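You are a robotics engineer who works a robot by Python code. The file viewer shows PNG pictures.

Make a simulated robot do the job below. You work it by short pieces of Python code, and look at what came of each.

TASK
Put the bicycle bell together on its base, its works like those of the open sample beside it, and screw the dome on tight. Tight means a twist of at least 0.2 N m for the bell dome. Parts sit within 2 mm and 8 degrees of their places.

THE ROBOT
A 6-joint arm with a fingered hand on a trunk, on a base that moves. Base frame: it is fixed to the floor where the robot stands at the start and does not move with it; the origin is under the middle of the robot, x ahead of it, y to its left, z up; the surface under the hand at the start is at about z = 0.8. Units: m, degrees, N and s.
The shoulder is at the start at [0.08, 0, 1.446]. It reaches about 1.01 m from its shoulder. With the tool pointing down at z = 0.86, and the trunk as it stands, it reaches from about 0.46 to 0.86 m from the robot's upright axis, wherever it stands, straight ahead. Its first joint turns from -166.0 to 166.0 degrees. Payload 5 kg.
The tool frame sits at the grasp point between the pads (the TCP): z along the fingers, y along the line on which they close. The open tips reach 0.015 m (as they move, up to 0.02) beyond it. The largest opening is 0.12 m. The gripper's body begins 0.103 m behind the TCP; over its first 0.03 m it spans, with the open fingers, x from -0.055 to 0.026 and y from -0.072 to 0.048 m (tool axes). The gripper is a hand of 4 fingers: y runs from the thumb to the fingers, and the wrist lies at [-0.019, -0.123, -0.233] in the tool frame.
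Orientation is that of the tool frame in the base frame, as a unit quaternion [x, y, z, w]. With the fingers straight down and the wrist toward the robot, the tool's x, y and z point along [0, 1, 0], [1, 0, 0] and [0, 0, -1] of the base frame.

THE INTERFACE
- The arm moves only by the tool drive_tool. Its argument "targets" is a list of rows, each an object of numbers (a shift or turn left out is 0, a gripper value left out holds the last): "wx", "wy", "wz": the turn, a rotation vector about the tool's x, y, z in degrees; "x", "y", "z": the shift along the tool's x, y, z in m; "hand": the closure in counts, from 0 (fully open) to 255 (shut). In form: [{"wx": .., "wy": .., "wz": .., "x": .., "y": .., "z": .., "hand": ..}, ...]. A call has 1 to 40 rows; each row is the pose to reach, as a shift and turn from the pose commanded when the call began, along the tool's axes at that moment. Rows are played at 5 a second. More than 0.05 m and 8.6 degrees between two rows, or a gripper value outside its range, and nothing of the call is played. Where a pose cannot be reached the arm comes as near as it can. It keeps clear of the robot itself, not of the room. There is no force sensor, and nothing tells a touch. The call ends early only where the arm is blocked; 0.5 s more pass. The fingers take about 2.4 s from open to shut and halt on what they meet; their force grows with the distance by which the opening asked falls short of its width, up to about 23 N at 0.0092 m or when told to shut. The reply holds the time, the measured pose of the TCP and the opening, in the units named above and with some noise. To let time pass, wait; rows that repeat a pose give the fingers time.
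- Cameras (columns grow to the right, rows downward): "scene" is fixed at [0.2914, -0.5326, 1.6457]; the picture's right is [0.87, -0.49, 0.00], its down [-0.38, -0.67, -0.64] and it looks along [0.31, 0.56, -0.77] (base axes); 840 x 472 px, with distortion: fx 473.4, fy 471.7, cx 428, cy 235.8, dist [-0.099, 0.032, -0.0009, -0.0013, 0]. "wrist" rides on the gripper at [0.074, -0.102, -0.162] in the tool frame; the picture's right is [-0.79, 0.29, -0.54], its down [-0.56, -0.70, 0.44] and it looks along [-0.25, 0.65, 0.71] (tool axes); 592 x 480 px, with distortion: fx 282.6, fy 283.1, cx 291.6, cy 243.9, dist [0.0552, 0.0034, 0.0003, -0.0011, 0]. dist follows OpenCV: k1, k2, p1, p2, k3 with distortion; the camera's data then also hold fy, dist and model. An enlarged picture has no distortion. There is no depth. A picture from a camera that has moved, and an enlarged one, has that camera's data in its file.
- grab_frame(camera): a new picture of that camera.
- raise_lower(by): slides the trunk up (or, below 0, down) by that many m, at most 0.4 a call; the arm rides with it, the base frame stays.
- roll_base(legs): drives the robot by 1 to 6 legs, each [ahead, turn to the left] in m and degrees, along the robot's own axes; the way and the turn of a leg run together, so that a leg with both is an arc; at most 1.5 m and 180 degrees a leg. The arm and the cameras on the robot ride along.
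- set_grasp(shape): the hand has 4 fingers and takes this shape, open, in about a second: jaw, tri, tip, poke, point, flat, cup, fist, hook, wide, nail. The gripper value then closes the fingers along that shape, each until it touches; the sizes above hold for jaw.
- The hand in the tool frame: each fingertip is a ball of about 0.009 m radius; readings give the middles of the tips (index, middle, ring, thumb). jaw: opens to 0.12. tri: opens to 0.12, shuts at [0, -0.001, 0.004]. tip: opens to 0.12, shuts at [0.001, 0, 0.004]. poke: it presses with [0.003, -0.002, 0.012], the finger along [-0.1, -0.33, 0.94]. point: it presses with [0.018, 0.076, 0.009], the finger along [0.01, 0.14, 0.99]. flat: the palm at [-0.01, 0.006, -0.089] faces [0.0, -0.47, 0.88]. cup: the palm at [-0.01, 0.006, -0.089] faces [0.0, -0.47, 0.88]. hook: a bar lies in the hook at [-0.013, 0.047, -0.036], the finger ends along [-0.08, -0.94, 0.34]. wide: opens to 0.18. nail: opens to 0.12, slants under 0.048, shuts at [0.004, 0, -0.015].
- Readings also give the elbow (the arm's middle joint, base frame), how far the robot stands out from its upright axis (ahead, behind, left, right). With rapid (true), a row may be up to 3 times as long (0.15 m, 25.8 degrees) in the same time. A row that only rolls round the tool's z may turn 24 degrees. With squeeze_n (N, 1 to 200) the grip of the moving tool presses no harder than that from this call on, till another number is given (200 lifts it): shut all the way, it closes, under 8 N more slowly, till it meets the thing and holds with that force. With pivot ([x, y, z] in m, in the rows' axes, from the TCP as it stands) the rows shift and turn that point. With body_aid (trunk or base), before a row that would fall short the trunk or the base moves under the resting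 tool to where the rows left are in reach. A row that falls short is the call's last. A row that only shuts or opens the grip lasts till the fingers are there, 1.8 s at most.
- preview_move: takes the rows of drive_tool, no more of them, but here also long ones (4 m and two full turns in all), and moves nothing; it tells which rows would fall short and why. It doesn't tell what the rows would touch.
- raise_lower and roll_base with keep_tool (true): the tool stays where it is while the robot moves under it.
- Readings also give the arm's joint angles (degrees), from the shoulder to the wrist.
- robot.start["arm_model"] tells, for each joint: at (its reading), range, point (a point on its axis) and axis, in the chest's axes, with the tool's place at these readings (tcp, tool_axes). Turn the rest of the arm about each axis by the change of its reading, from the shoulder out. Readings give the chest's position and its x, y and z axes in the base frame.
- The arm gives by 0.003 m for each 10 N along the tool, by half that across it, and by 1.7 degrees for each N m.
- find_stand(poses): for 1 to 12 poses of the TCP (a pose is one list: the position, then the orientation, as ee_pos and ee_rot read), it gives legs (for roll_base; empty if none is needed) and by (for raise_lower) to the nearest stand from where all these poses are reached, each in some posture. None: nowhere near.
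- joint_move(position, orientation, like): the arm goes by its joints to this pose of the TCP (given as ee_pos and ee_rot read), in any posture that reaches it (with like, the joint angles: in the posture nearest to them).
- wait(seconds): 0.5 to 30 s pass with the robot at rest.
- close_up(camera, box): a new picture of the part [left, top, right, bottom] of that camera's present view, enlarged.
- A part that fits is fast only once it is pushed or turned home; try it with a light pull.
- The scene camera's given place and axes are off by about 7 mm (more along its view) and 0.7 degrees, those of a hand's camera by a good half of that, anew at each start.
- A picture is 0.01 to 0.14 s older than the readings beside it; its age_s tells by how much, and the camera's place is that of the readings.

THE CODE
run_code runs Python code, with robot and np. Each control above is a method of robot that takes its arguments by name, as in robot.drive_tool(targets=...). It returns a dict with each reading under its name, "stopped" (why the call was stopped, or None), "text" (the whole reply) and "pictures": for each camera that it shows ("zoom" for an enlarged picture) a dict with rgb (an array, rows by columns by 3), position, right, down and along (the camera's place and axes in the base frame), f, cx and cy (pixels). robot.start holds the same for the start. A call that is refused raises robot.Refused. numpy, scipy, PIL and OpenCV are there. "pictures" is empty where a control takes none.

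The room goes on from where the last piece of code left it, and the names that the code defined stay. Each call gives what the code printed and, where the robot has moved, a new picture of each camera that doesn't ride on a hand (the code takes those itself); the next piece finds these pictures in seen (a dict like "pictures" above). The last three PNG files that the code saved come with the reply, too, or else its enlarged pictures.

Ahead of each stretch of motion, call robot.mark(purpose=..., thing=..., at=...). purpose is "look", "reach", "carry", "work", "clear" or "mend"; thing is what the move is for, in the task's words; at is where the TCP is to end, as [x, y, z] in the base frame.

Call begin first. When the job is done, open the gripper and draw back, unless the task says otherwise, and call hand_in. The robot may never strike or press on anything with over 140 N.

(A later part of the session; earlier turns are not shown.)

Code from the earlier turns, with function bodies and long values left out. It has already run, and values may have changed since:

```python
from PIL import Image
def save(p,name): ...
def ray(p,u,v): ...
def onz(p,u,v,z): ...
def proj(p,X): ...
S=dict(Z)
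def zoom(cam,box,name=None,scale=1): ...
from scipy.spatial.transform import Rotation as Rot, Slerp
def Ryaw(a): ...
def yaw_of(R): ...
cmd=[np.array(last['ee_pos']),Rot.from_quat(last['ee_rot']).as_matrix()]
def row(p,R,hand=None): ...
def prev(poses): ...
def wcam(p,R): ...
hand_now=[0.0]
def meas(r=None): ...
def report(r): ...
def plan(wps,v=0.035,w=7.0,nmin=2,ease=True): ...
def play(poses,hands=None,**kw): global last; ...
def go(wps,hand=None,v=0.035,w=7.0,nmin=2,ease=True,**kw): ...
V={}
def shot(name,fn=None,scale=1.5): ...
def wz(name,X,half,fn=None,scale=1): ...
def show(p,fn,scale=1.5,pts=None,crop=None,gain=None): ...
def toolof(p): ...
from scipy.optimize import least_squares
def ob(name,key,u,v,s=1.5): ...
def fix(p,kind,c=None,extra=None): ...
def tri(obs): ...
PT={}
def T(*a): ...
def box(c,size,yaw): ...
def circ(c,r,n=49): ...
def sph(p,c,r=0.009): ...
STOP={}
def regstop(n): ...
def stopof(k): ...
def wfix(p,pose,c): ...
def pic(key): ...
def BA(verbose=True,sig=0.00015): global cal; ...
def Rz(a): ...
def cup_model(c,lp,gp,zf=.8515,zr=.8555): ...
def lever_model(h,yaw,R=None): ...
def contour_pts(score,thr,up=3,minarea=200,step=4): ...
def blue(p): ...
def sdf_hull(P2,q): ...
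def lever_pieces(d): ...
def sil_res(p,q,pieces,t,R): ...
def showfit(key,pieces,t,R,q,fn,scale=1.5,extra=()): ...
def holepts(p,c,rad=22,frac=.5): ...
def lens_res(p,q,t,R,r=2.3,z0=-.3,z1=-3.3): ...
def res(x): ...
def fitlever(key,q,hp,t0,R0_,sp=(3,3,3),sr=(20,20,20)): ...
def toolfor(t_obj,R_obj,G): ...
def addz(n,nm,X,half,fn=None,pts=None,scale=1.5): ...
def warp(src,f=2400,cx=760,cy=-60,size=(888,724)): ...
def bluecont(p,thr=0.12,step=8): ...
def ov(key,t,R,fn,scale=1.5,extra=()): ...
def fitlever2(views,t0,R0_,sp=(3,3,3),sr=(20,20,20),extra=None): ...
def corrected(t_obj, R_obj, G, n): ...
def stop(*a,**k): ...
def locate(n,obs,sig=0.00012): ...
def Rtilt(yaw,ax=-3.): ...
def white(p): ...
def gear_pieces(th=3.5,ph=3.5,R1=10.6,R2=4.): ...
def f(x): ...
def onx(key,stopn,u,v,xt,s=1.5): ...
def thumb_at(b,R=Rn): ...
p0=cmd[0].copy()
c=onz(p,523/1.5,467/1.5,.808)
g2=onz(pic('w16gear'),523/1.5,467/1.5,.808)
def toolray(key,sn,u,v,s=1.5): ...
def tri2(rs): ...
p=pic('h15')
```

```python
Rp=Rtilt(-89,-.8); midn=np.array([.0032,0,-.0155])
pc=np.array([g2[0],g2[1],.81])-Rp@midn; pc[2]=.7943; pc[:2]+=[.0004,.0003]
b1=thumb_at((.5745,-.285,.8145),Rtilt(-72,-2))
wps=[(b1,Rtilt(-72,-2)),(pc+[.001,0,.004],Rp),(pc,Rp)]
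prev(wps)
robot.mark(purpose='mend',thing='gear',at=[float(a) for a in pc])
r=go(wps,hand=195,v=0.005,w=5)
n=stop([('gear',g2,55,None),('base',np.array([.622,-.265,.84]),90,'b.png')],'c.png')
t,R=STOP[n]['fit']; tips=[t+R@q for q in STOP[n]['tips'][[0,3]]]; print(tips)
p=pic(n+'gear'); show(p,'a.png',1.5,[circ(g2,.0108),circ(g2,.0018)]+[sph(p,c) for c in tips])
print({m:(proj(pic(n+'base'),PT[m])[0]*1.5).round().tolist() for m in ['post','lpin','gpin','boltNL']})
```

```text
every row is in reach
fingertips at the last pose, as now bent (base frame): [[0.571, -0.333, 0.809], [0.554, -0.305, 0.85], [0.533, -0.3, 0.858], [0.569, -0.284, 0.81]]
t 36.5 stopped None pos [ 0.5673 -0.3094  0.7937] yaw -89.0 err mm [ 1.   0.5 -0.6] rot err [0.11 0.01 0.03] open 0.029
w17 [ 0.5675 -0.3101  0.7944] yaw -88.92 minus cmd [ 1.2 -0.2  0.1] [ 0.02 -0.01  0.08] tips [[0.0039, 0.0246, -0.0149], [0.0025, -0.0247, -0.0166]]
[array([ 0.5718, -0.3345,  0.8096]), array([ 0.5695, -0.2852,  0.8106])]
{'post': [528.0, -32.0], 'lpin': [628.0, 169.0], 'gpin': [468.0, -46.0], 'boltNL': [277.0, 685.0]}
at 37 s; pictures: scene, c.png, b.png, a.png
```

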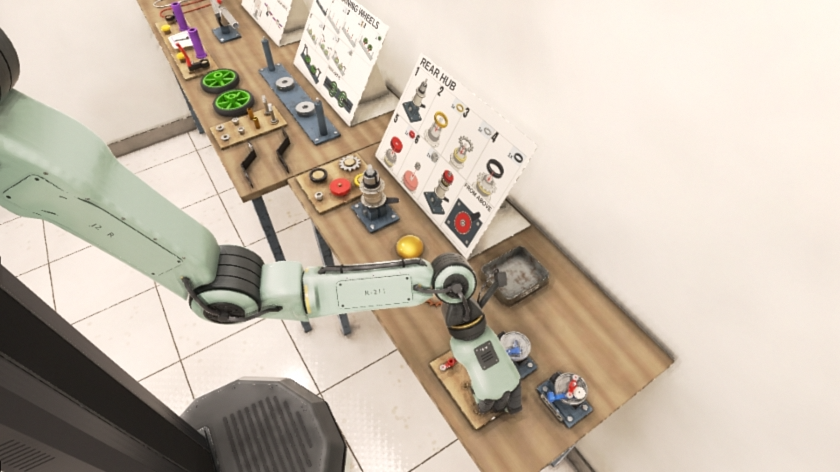

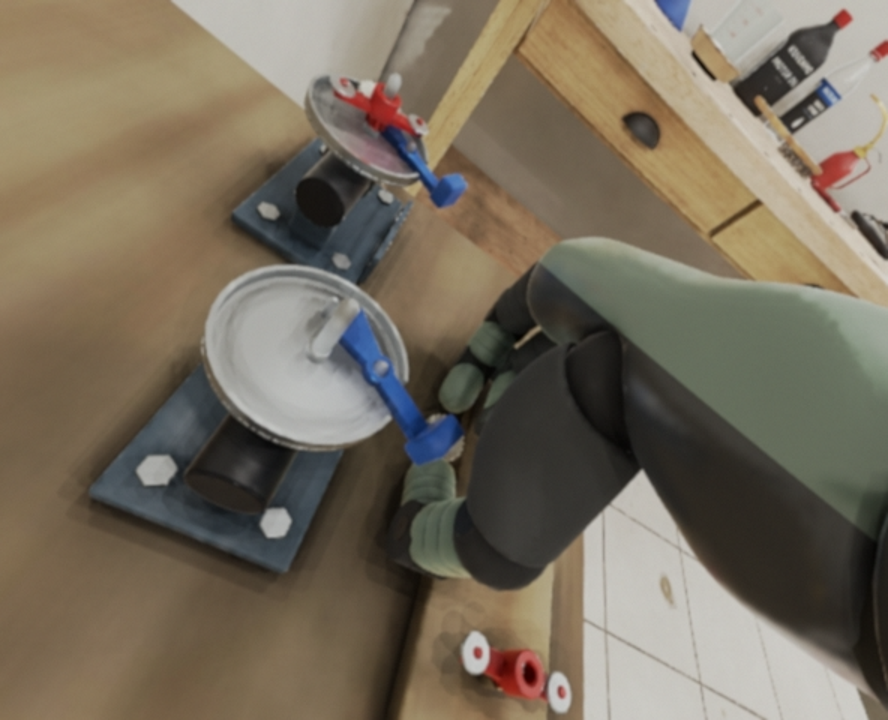

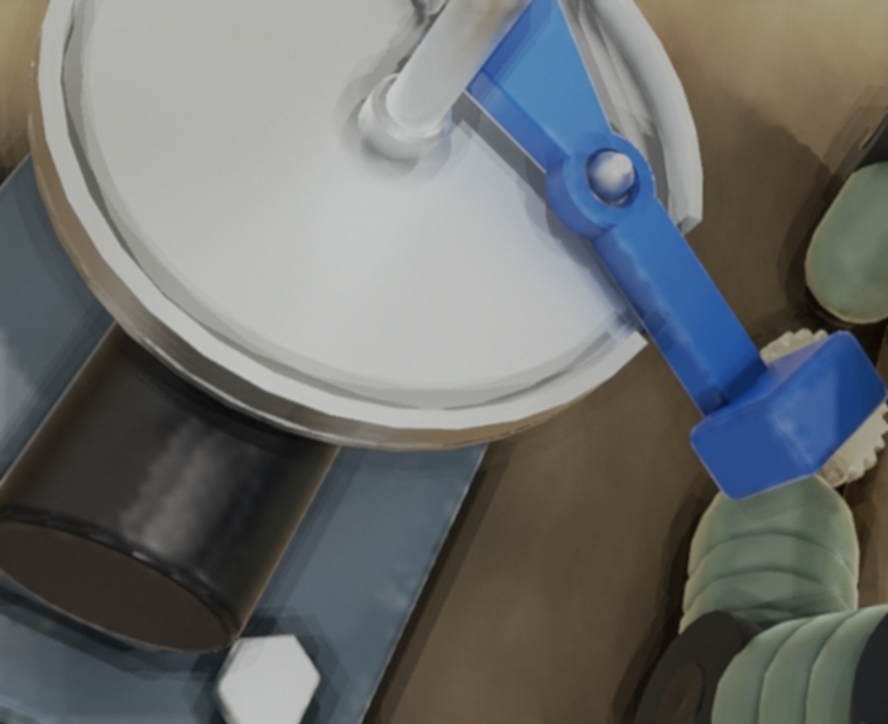

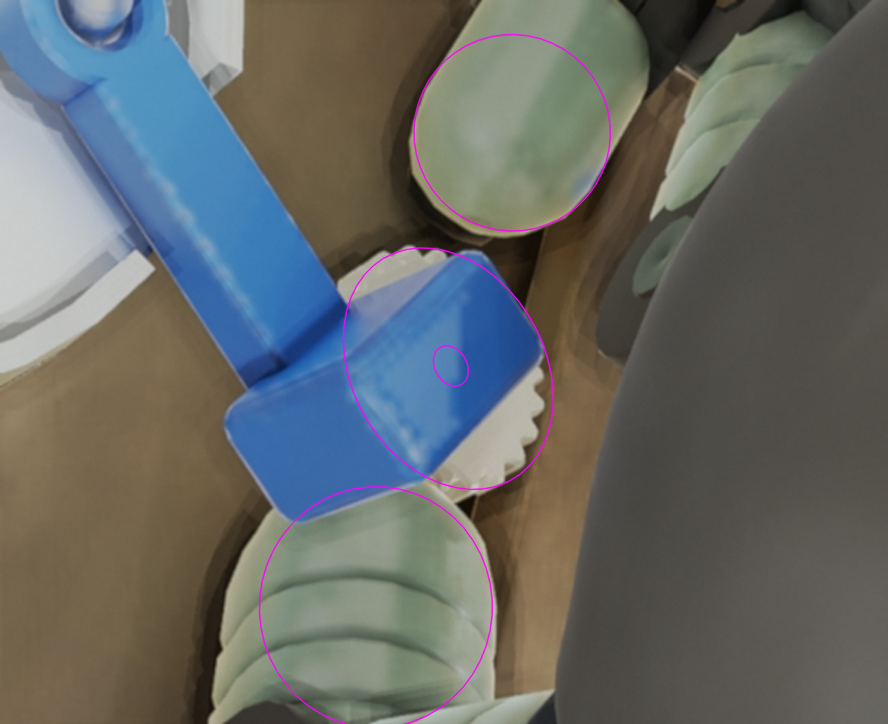

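```python
addz('w17','red',PT['redhole'],50,'a.png')
print({m:(proj(pic('w17red'),PT[m])[0]*1.5).round().tolist() for m in ['riv1','riv2','redhole']})
locate('w17',[('lpin','w17base',624,166),('boltNL','w17base',270,686)])
t,R=STOP['w17']['fit']; print('gear in tool',R.T@(g2-t))
tips=[t+R@q for q in STOP['w17']['tips'][[0,3]]]; print(tips)
p=pic('w17gear'); show(p,'b.png',1.5,[circ(g2,.0108),circ(g2,.0018),sph(p,tips[0]),sph(p,tips[1],.01)])
```

```text
{'riv1': [147.0, 346.0], 'riv2': [631.0, 560.0], 'redhole': [447.0, 461.0]}
located [ 0.5669 -0.3106  0.794 ] minus cmd [ 0.58 -0.62 -0.34] res [-0.04  0.08  0.05 -0.06]
gear in tool [ 0.0022 -0.0004 -0.014 ]
[array([ 0.5712, -0.3349,  0.8092]), array([ 0.5689, -0.2856,  0.8102])]
at 37 s; pictures: a.png, b.png
```

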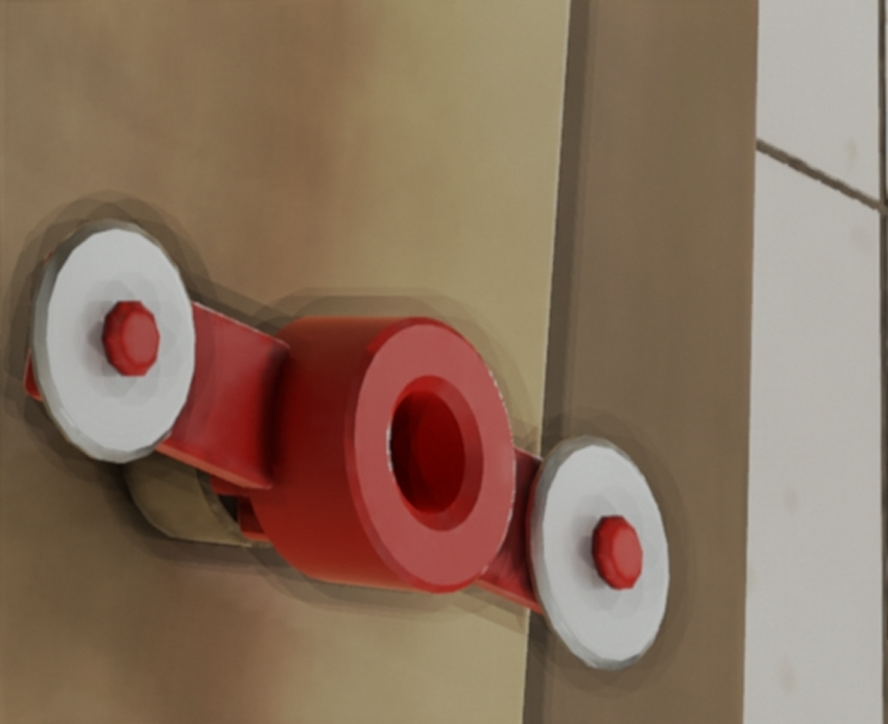

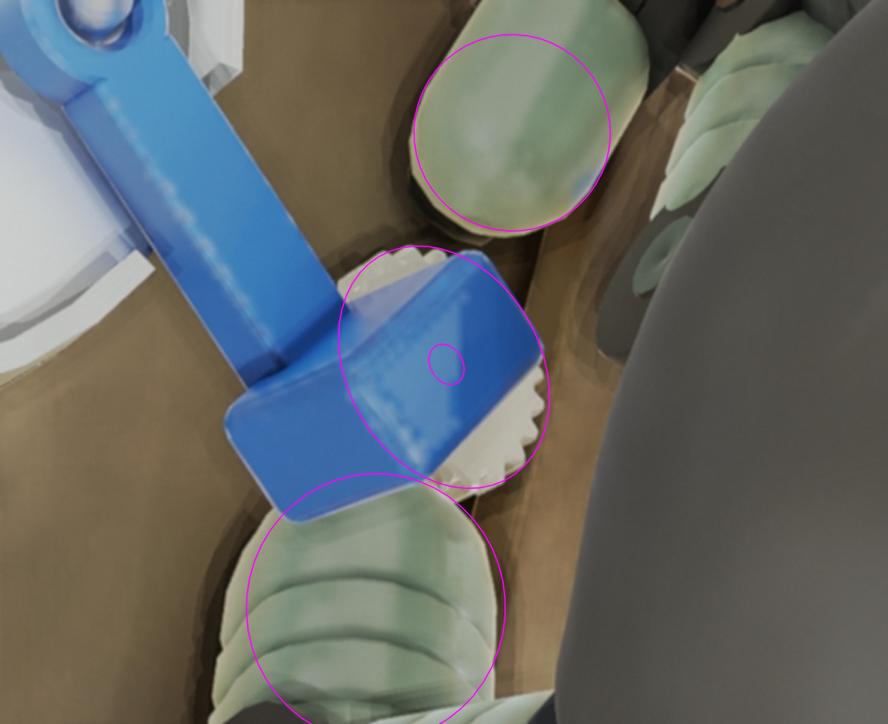

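```python
p1=cmd[0]+[-.0018,.0003,-.0008]
r=play([(p1,cmd[1]),(p1,cmd[1])],hands=[195,255],squeeze_n=4)
n=stop([('gear',g2,55,'a.png')])
r=play([(p1+[0,0,.0042],cmd[1])])
n=stop([('gear',g2+[0,0,.003],55,'b.png')])
```

```text
t 37.4 stopped None pos [ 0.5647 -0.3096  0.7938] yaw -88.7 err mm [0.2 0.  0.3] rot err [-0.23 -0.11  0.26] open 0.0218
w18 [ 0.5648 -0.3097  0.794 ] yaw -88.72 minus cmd [ 0.3 -0.1  0.5] [-0.1  -0.08  0.28] tips [[0.0053, 0.0182, -0.0149], [0.0027, -0.02, -0.0171]]
t 38.1 stopped None pos [ 0.5644 -0.3089  0.7975] yaw -89.0 err mm [-0.1  0.7 -0.2] rot err [0.11 0.01 0.03] open 0.017
w19 [ 0.5643 -0.3095  0.7976] yaw -88.97 minus cmd [-0.2  0.1 -0.1] [ 0.07 -0.02  0.03] tips [[0.005, 0.0162, -0.0144], [0.0027, -0.02, -0.0171]]
at 38 s; pictures: scene, a.png, b.png
```

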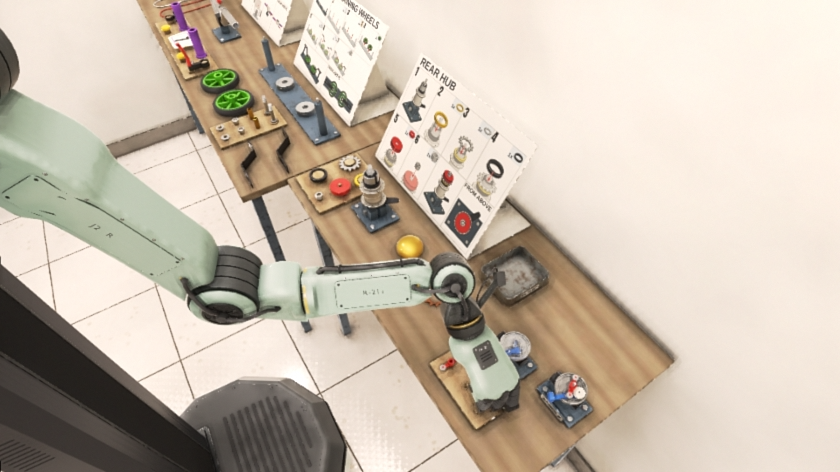

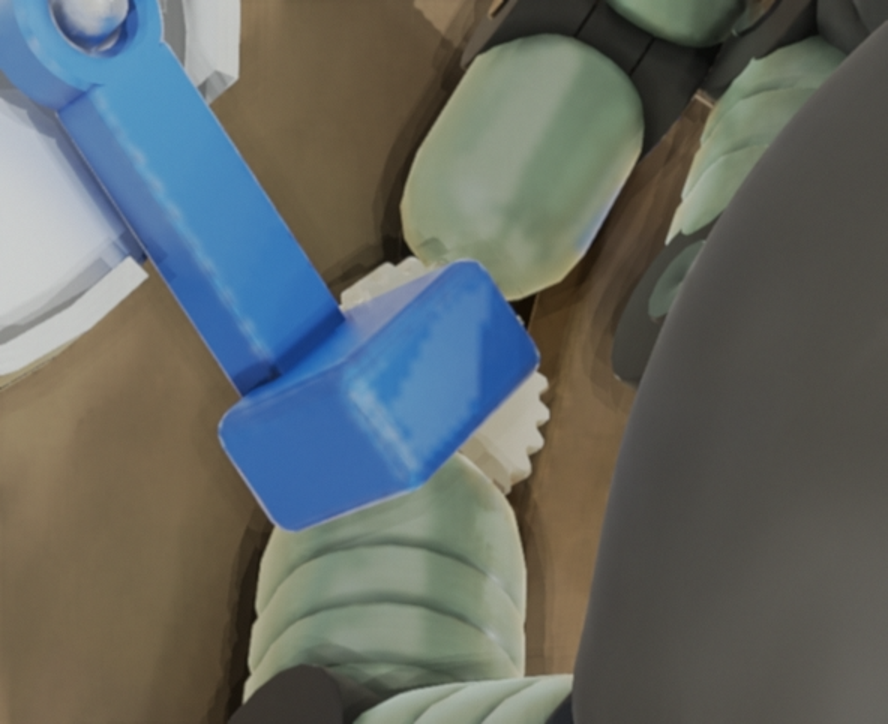

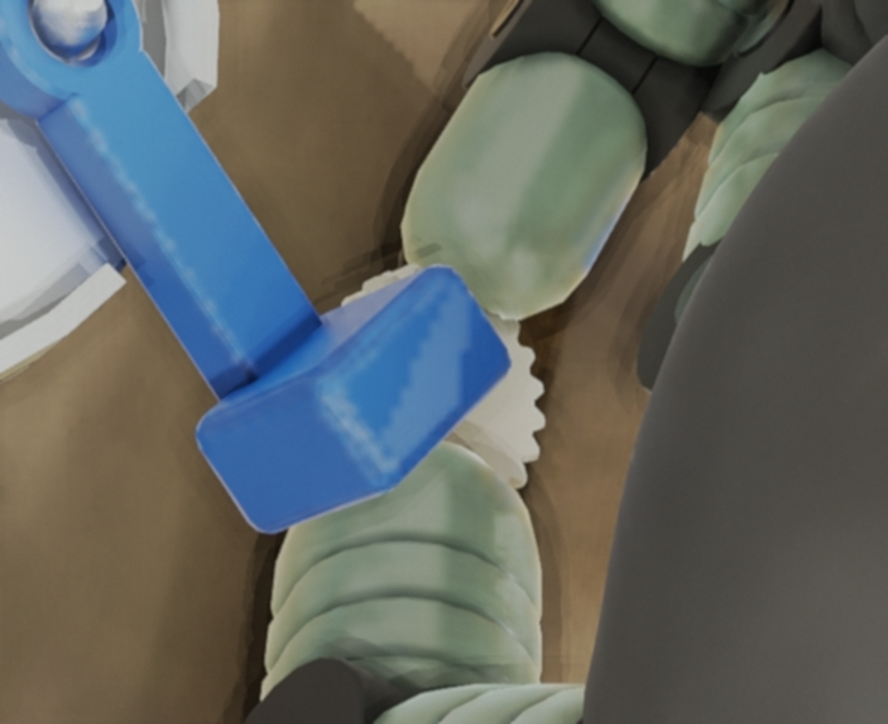

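```python
addz('w19','red',PT['redhole'],50,'b.png'); addz('w19','base',np.array([.622,-.265,.84]),90,'c.png')
print({m:(proj(pic('w19red'),PT[m])[0]*1.5).round().tolist() for m in ['riv1','riv2','redhole']},{m:(proj(pic('w19base'),PT[m])[0]*1.5).round().tolist() for m in ['lpin','boltNL']})
def warpk(k,f=3000,cx=470,cy=-150,size=(760,620)): return warp(k,f,cx,cy,size)
Image.fromarray(np.hstack([warpk('w18gear'),warpk('w19gear')])).save('a.png')
```

```text
{'riv1': [147.0, 308.0], 'riv2': [631.0, 521.0], 'redhole': [445.0, 422.0]} {'lpin': [625.0, 172.0], 'boltNL': [282.0, 681.0]}
at 38 s; pictures: b.png, c.png, a.png
```

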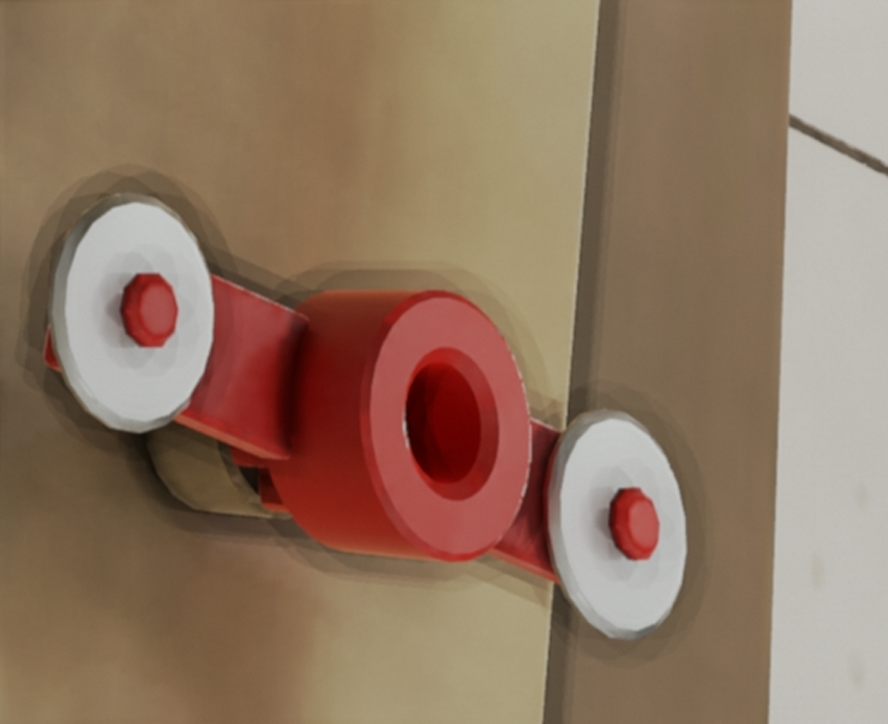

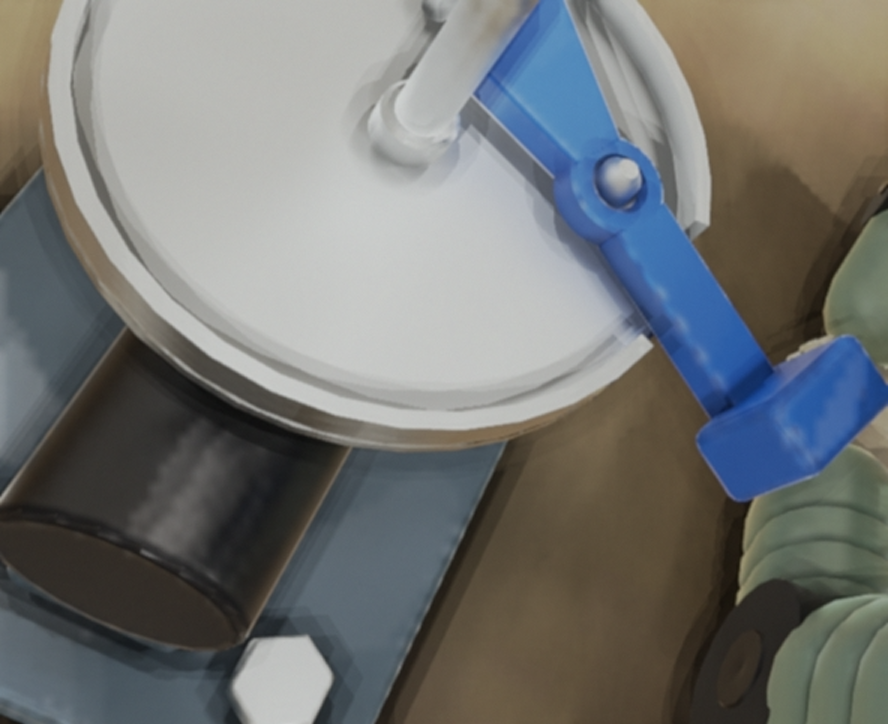

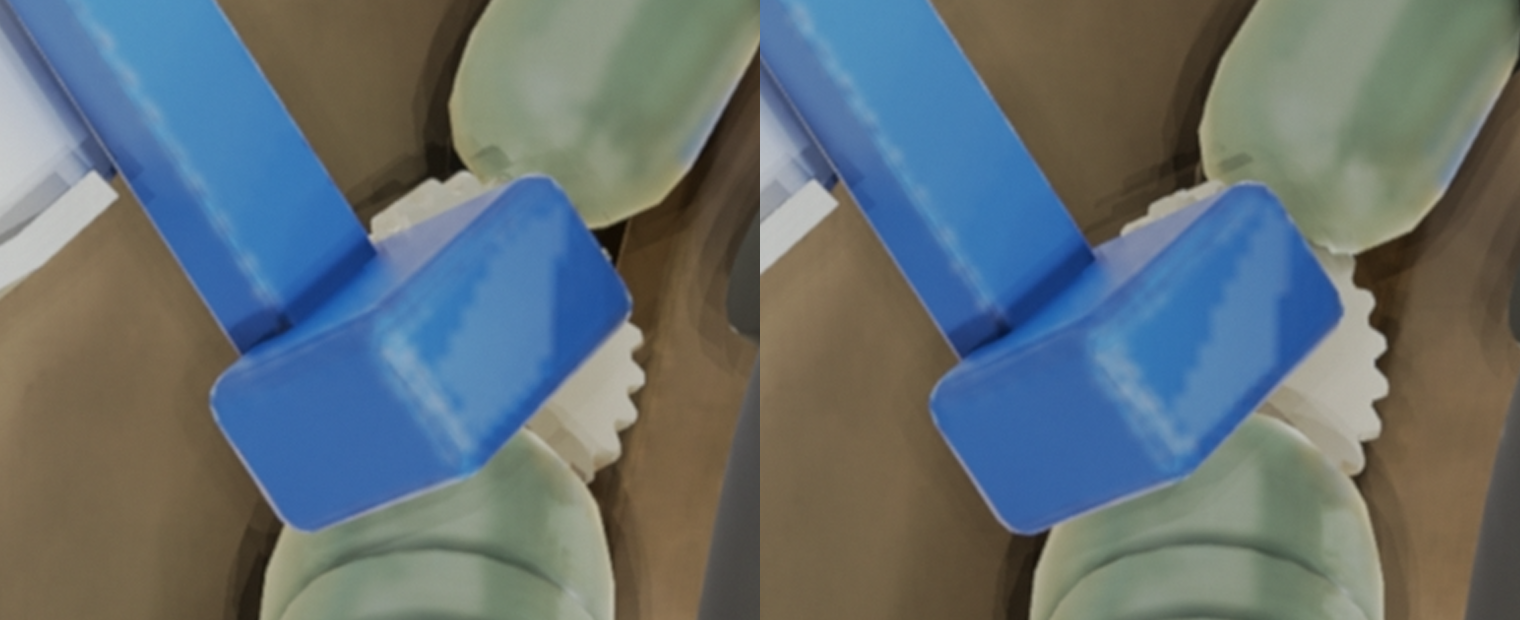

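```python
r=play([(cmd[0]+[0,0,.003],cmd[1])])
n=stop([('gear',g2+[0,0,.006],55,None)])
Image.fromarray(np.hstack([warpk('w19gear'),warpk('w20gear')])).save('a.png')
```

```text
t 38.7 stopped None pos [ 0.5649 -0.3092  0.7999] yaw -89.0 err mm [ 0.4  0.4 -0.8] rot err [0.11 0.01 0.03] open 0.0142
w20 [ 0.565  -0.3089  0.7998] yaw -88.90 minus cmd [ 0.5  0.7 -0.9] [ 0.09 -0.09  0.1 ] tips [[0.0054, 0.0144, -0.0146], [0.0027, -0.0172, -0.0177]]
at 39 s; pictures: scene, a.png
```

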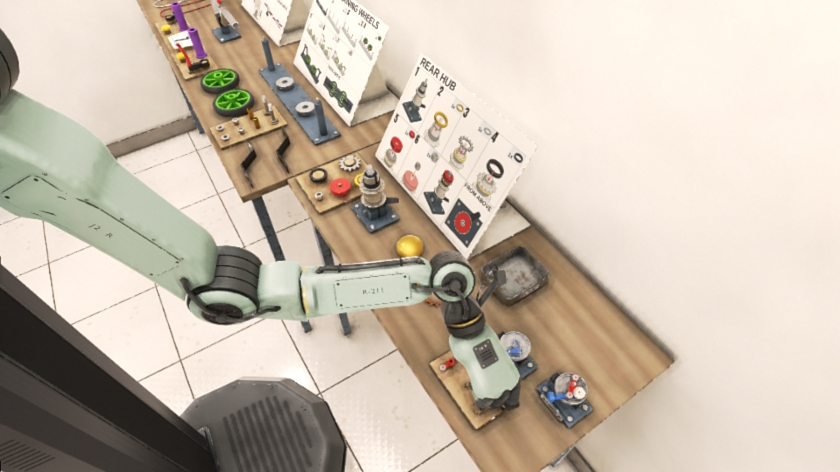

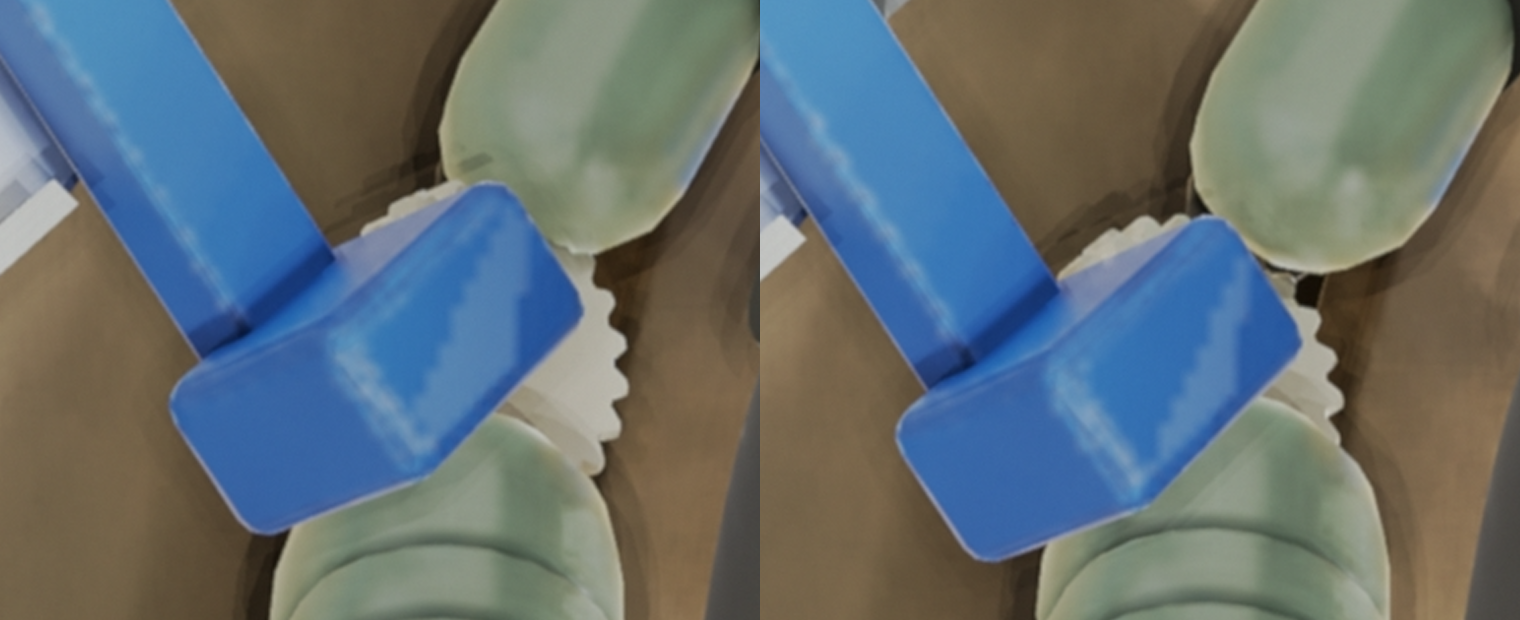

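```python
robot.mark(purpose='mend',thing='gear',at=[0.568,-0.31,0.812])
p0=cmd[0].copy()
r=play([(p0+[0,0,.002],cmd[1]),(p0+[0,0,.010],cmd[1]),(p0+[-.0005,0,.025],cmd[1]),(p0+[-.0005,0,.040],cmd[1]),(p0+[0,0,.046],cmd[1])],hands=[200,190,180,170,160],squeeze_n=12)
last=robot.set_grasp(shape='tip'); hand_now[0]=0
n=stop([('gear',g2,45,None),('base',np.array([.622,-.265,.85]),70,'b.png'),('block',np.array([.529,-.331,.8165]),45,None),('red',PT['redhole'],50,'c.png')])
show(pic(n+'gear'),'a.png',1.5,[circ(g2,.0108),circ(g2,.0018)])
print({m:(proj(pic(n+'red'),PT[m])[0]*1.5).round().tolist() for m in ['riv1','riv2','redhole']},{m:(proj(pic(n+'base'),PT[m])[0]*1.5).round().tolist() for m in ['post','lpin','gpin']})
```

```text
t 40.2 stopped None pos [ 0.5649 -0.3099  0.8468] yaw -89.0 err mm [ 0.4 -0.3  0.1] rot err [0.11 0.01 0.03] open 0.0398
w21 [ 0.5643 -0.3096  0.8459] yaw -88.95 minus cmd [-0.2  0.  -0.8] [0.09 0.02 0.05] tips [[0.0002, 0.0667, 0.0035], [0.0008, -0.0685, 0.0034]]
{'riv1': [204.0, 306.0], 'riv2': [619.0, 479.0], 'redhole': [448.0, 398.0]} {'post': [457.0, 41.0], 'lpin': [597.0, 201.0], 'gpin': [434.0, -18.0]}
at 41 s; pictures: scene, b.png, c.png, a.png
```

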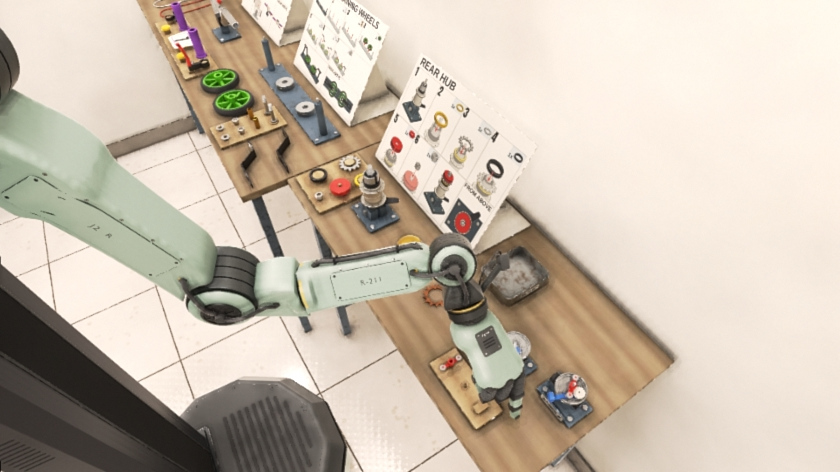

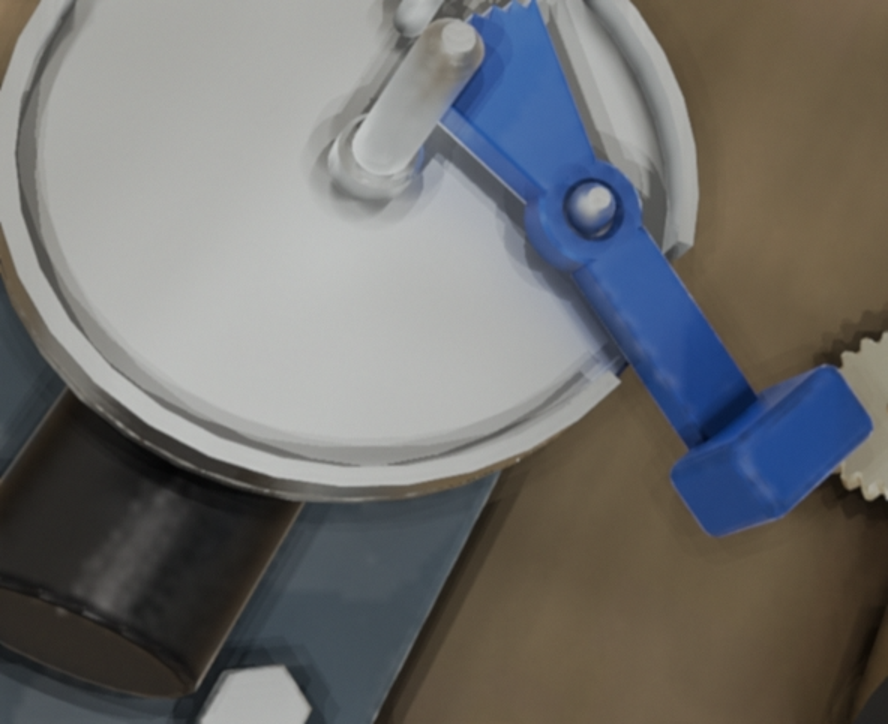

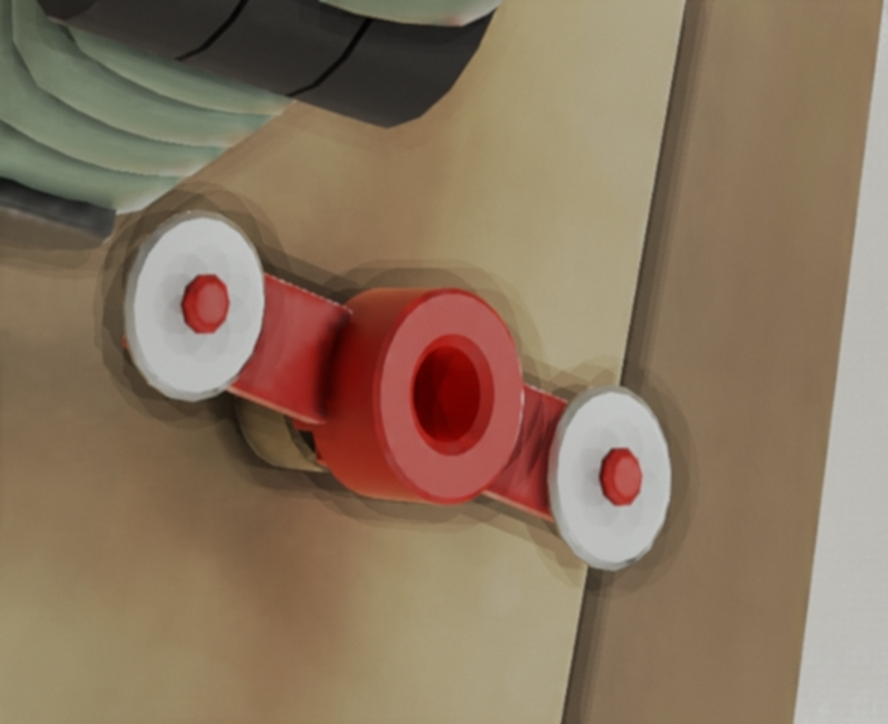

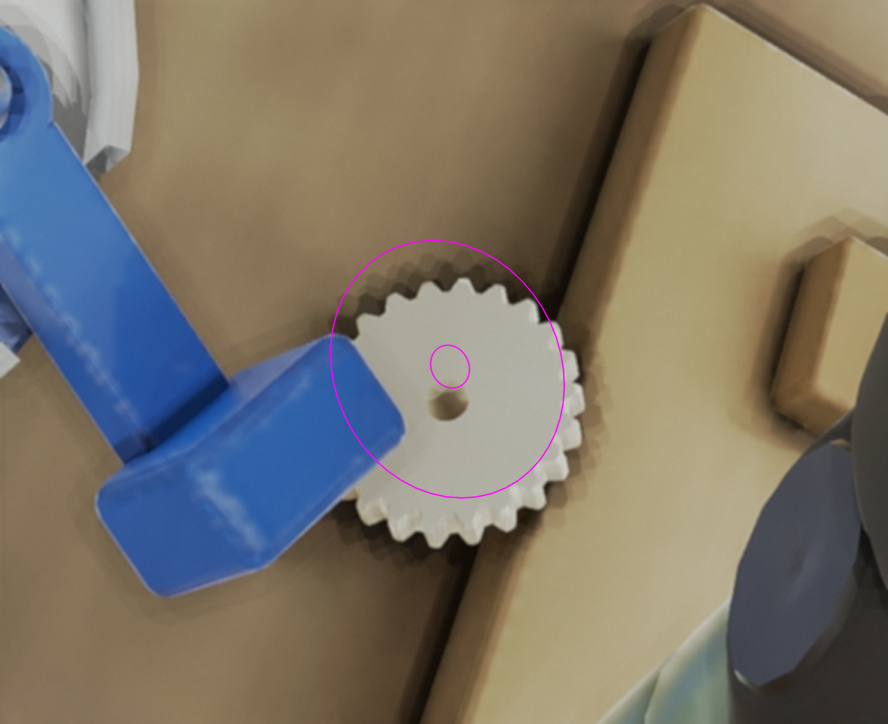

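```python
locate('w21',[('riv1','w21red',207,303),('riv2','w21red',623,476),('redhole','w21red',452,395),('post','w21base',459,39),('lpin','w21base',599,199)])
p=pic('w21gear'); show(p,'a.png',3); im=Image.open('a.png').crop((600,500,1240,1140)).resize((1280,1280),Image.BICUBIC); im.save('a.png')
t,R=STOP['w21']['fit']; 
for z in (.807,.809,.811): print(onz(p,448/1.5,403/1.5,z))
S['h21']=zoom('scene',[468,366,508,396],'b.png',1.2)
```

```text
located [ 0.5643 -0.3094  0.8457] minus cmd [-0.15  0.25 -0.99] res [ 0.04  0.02 -0.05  0.02 -0.03 -0.01  0.03  0.01  0.01 -0.03]
[ 0.5677 -0.3073  0.807 ]
[ 0.5683 -0.3062  0.809 ]
[ 0.569  -0.3051  0.811 ]
at 41 s; pictures: a.png, b.png
```

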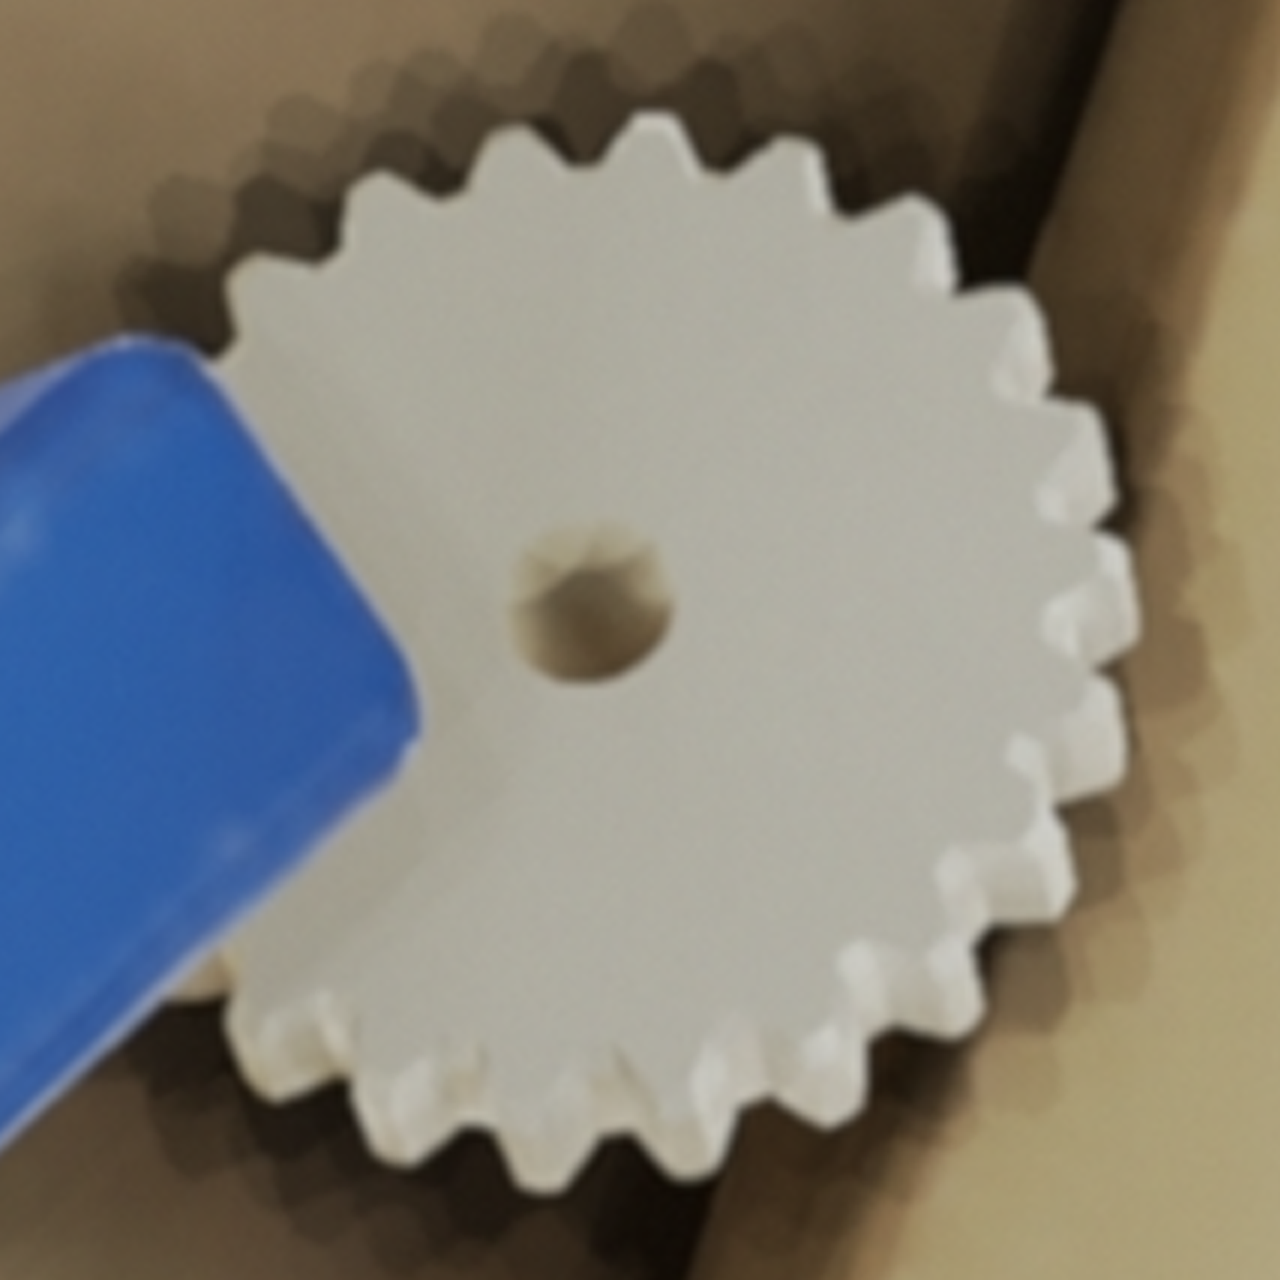

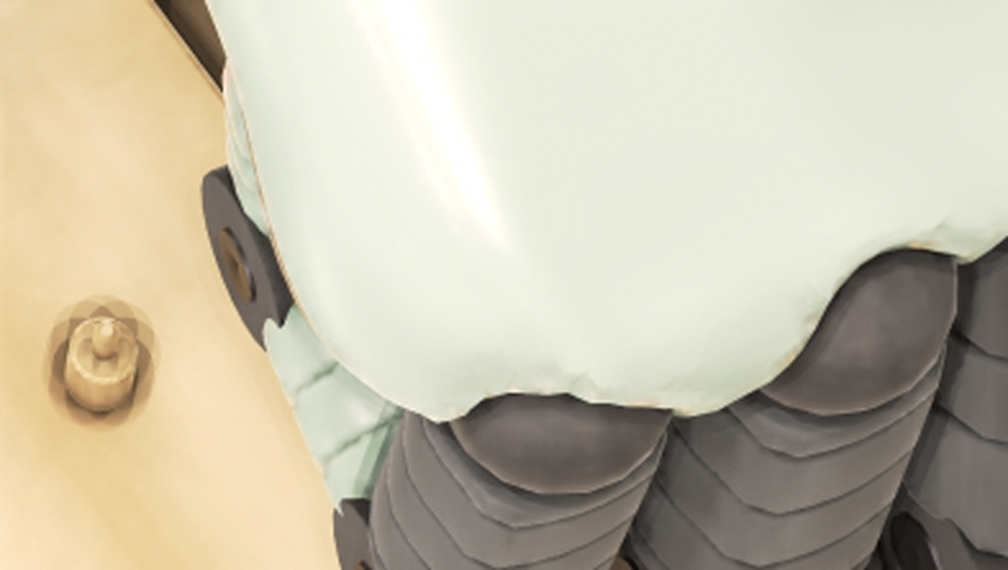

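```python
def c2o(u,v): return np.array([(600+(u+.5)/2)/3-.5,(500+(v+.5)/2)/3-.5])
top={0:(240,268),1:(368,178),2:(510,127),3:(655,113),4:(800,143),5:(922,200),6:(1020,292),7:(1085,412),8:(1108,540)}
bot={8:(1140,620),9:(1122,765),10:(1065,900),11:(965,1028),12:(840,1120),13:(695,1180),14:(543,1192),15:(398,1163),16:(262,1090)}
def gpose(x): return x[:3]*1e-3,Rot.from_rotvec([x[3],x[4],0],degrees=True).as_matrix()@Rz(x[5])
def tooth(k,z,r=10.8): a=np.radians(-15*k); return np.array([r*np.cos(a),r*np.sin(a),z])*1e-3
def f(x):
    t,R=gpose(x); o=[]
    for d,z in((top,0),(bot,-x[6])):
        for k,uv in d.items(): o+=list((proj(p,t+R@tooth(k,z,x[7]))[0]-c2o(*uv))/.8)
    o+=list((proj(p,t)[0]-c2o(592,600))/.8)
    low=min((t+P_@R.T)[:,2].min() for P_ in gear_pieces(4,4,10.4,4))
    return np.array(o+[(x[6]-4)/.3,(x[7]-10.8)/.1,(low-.8001)/.0004])
s=least_squares(f,[568,-306,809,0,25,-40,4,10.8]); x=s.x; print(x.round(2),np.sqrt(np.diag(np.linalg.inv(s.jac.T@s.jac))).round(2),s.cost)
tg,Rgr=gpose(x); print('axis',Rgr[:,2],np.degrees(np.arccos(Rgr[2,2])))
GP=gear_pieces(4,4,10.8,4)
for P_ in GP: W=tg+P_@Rgr.T; print(W[W[:,2].argmin()],W[W[:,0].argmin()])
W=tg+circ((0,0,-.004),.0104)@Rgr.T; print('underside -x',W[W[:,0].argmin()])
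showfit('w21gear',GP,tg,Rgr,None,'a.png',2,[np.array([(.5563,-.2777,.8083),(.561,-.3548,.8083)])])
show(pic('w21block'),'b.png')
```

```text
[ 570.15 -305.23  810.29    4.33   36.72  -38.17    3.44   11.61] [0.13 0.22 0.4  0.61 0.52 0.21 0.11 0.04] 415.15475370098176
axis [ 0.5974 -0.0705  0.7989] 36.97716752467997
[ 0.5763 -0.3062  0.8006] [ 0.5591 -0.3065  0.8134]
[ 0.5684 -0.3056  0.8015] [ 0.5622 -0.3052  0.8062]
underside -x [ 0.5594 -0.3051  0.8133]
at 41 s; pictures: a.png, b.png
```

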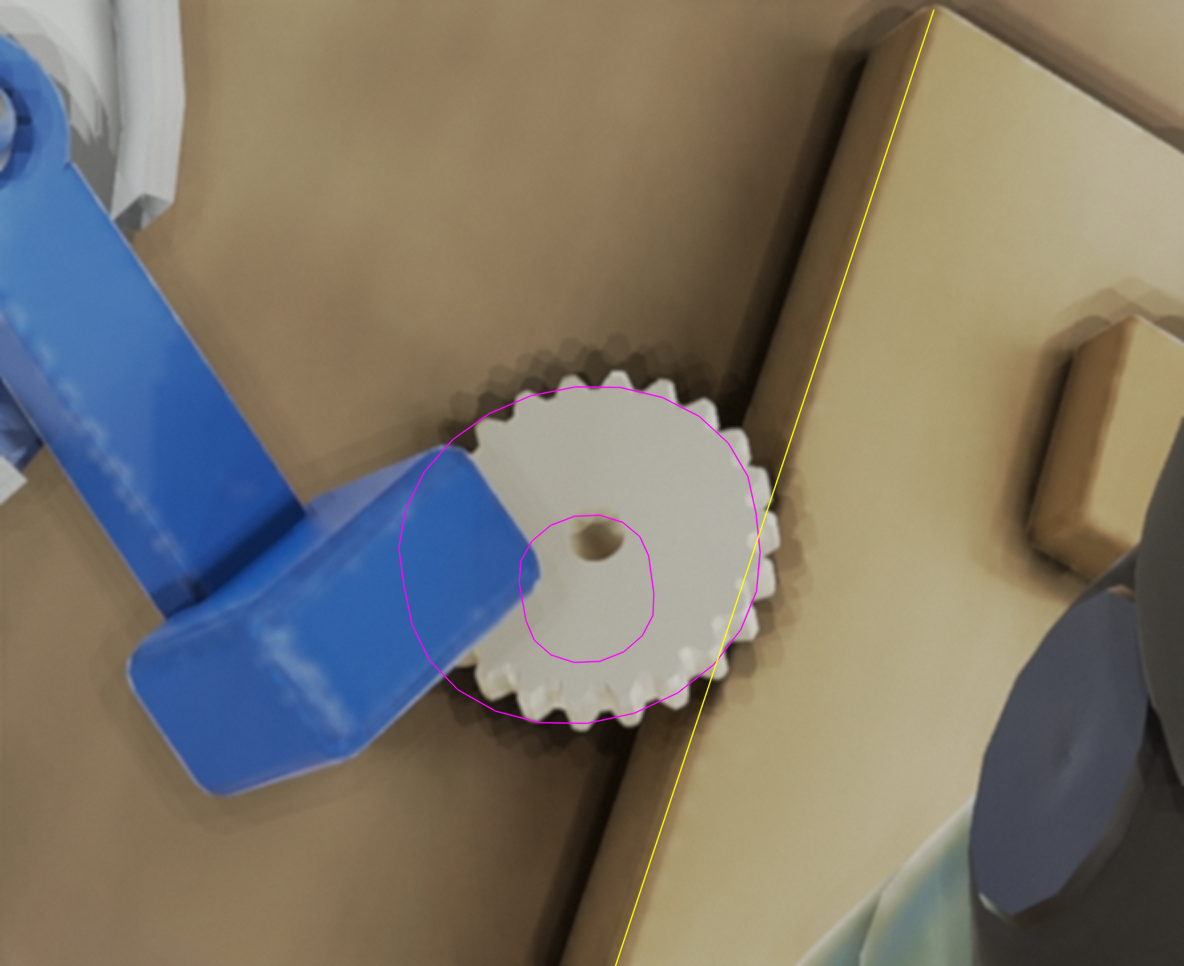

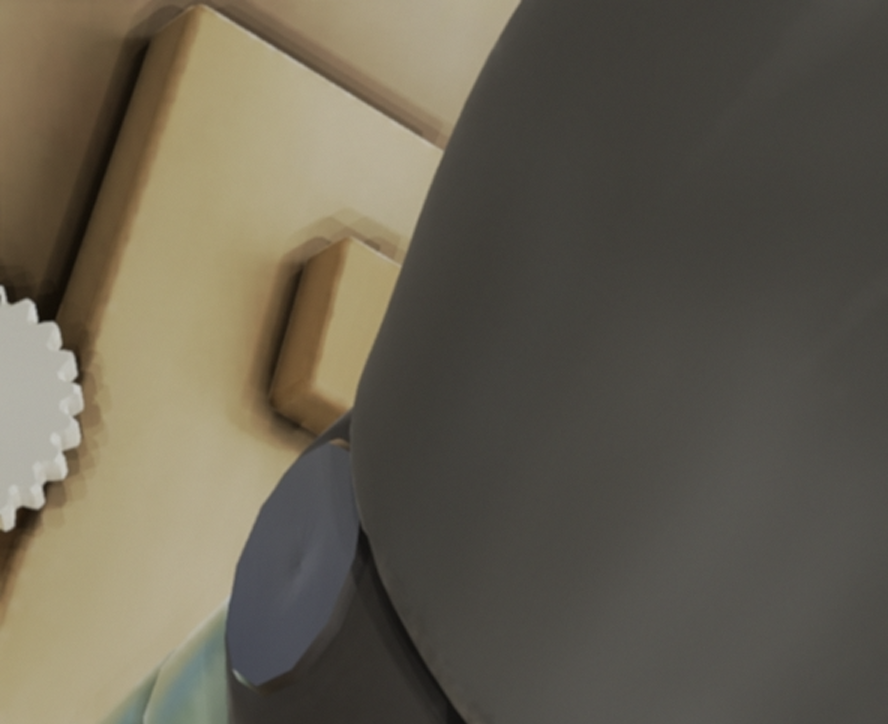

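```python
def f2(x):
    t,R=gpose(x); o=[]
    for d,z in((top,0),(bot,-x[6])):
        for k,uv in d.items(): o+=list((proj(p,t+R@tooth(k,z,10.8))[0]-c2o(*uv))/.8)
    o+=list((proj(p,t)[0]-c2o(592,600))/.8)
    return np.array(o+[(x[6]-4)/.5])
s=least_squares(f2,[568,-306,809,0,25,-40,4]); x=s.x; print(x.round(2),np.sqrt(np.diag(np.linalg.inv(s.jac.T@s.jac))).round(2),s.cost, s.fun.round(1))
print(p['position'],p['f'],p['cx'],p['cy'],V['w21gear']['age_s'])
n=stop([('gear',g2,45,'a.png')],'b.png')
```

```text
[ 575.35 -296.67  826.4     5.28   36.76  -38.32    3.06] [0.22 0.35 0.65 0.61 0.5  0.2  0.11] 374.4150021216235 [  0.3 -11.1   2.   -4.3   2.7   0.4   2.8   3.7   1.2   4.1   0.8   4.9   0.2   3.7   0.    0.9   1.   -0.7  -3.8   3.2  -2.4  -0.7  -1.1  -2.9
   1.4  -6.1   2.7  -5.9   3.3  -4.8   2.7  -0.4   0.4   5.2  -1.5  12.6 -12.6  -1.7  -1.9]
[ 0.634  -0.1997  1.0096] 1866.7 509.8 -188.3 0.036
w22 [ 0.5643 -0.3096  0.8459] yaw -88.95 minus cmd [-0.2  0.  -0.8] [0.09 0.02 0.05] tips [[0.0002, 0.0667, 0.0035], [0.0008, -0.0685, 0.0034]]
at 41 s; pictures: b.png, a.png
```

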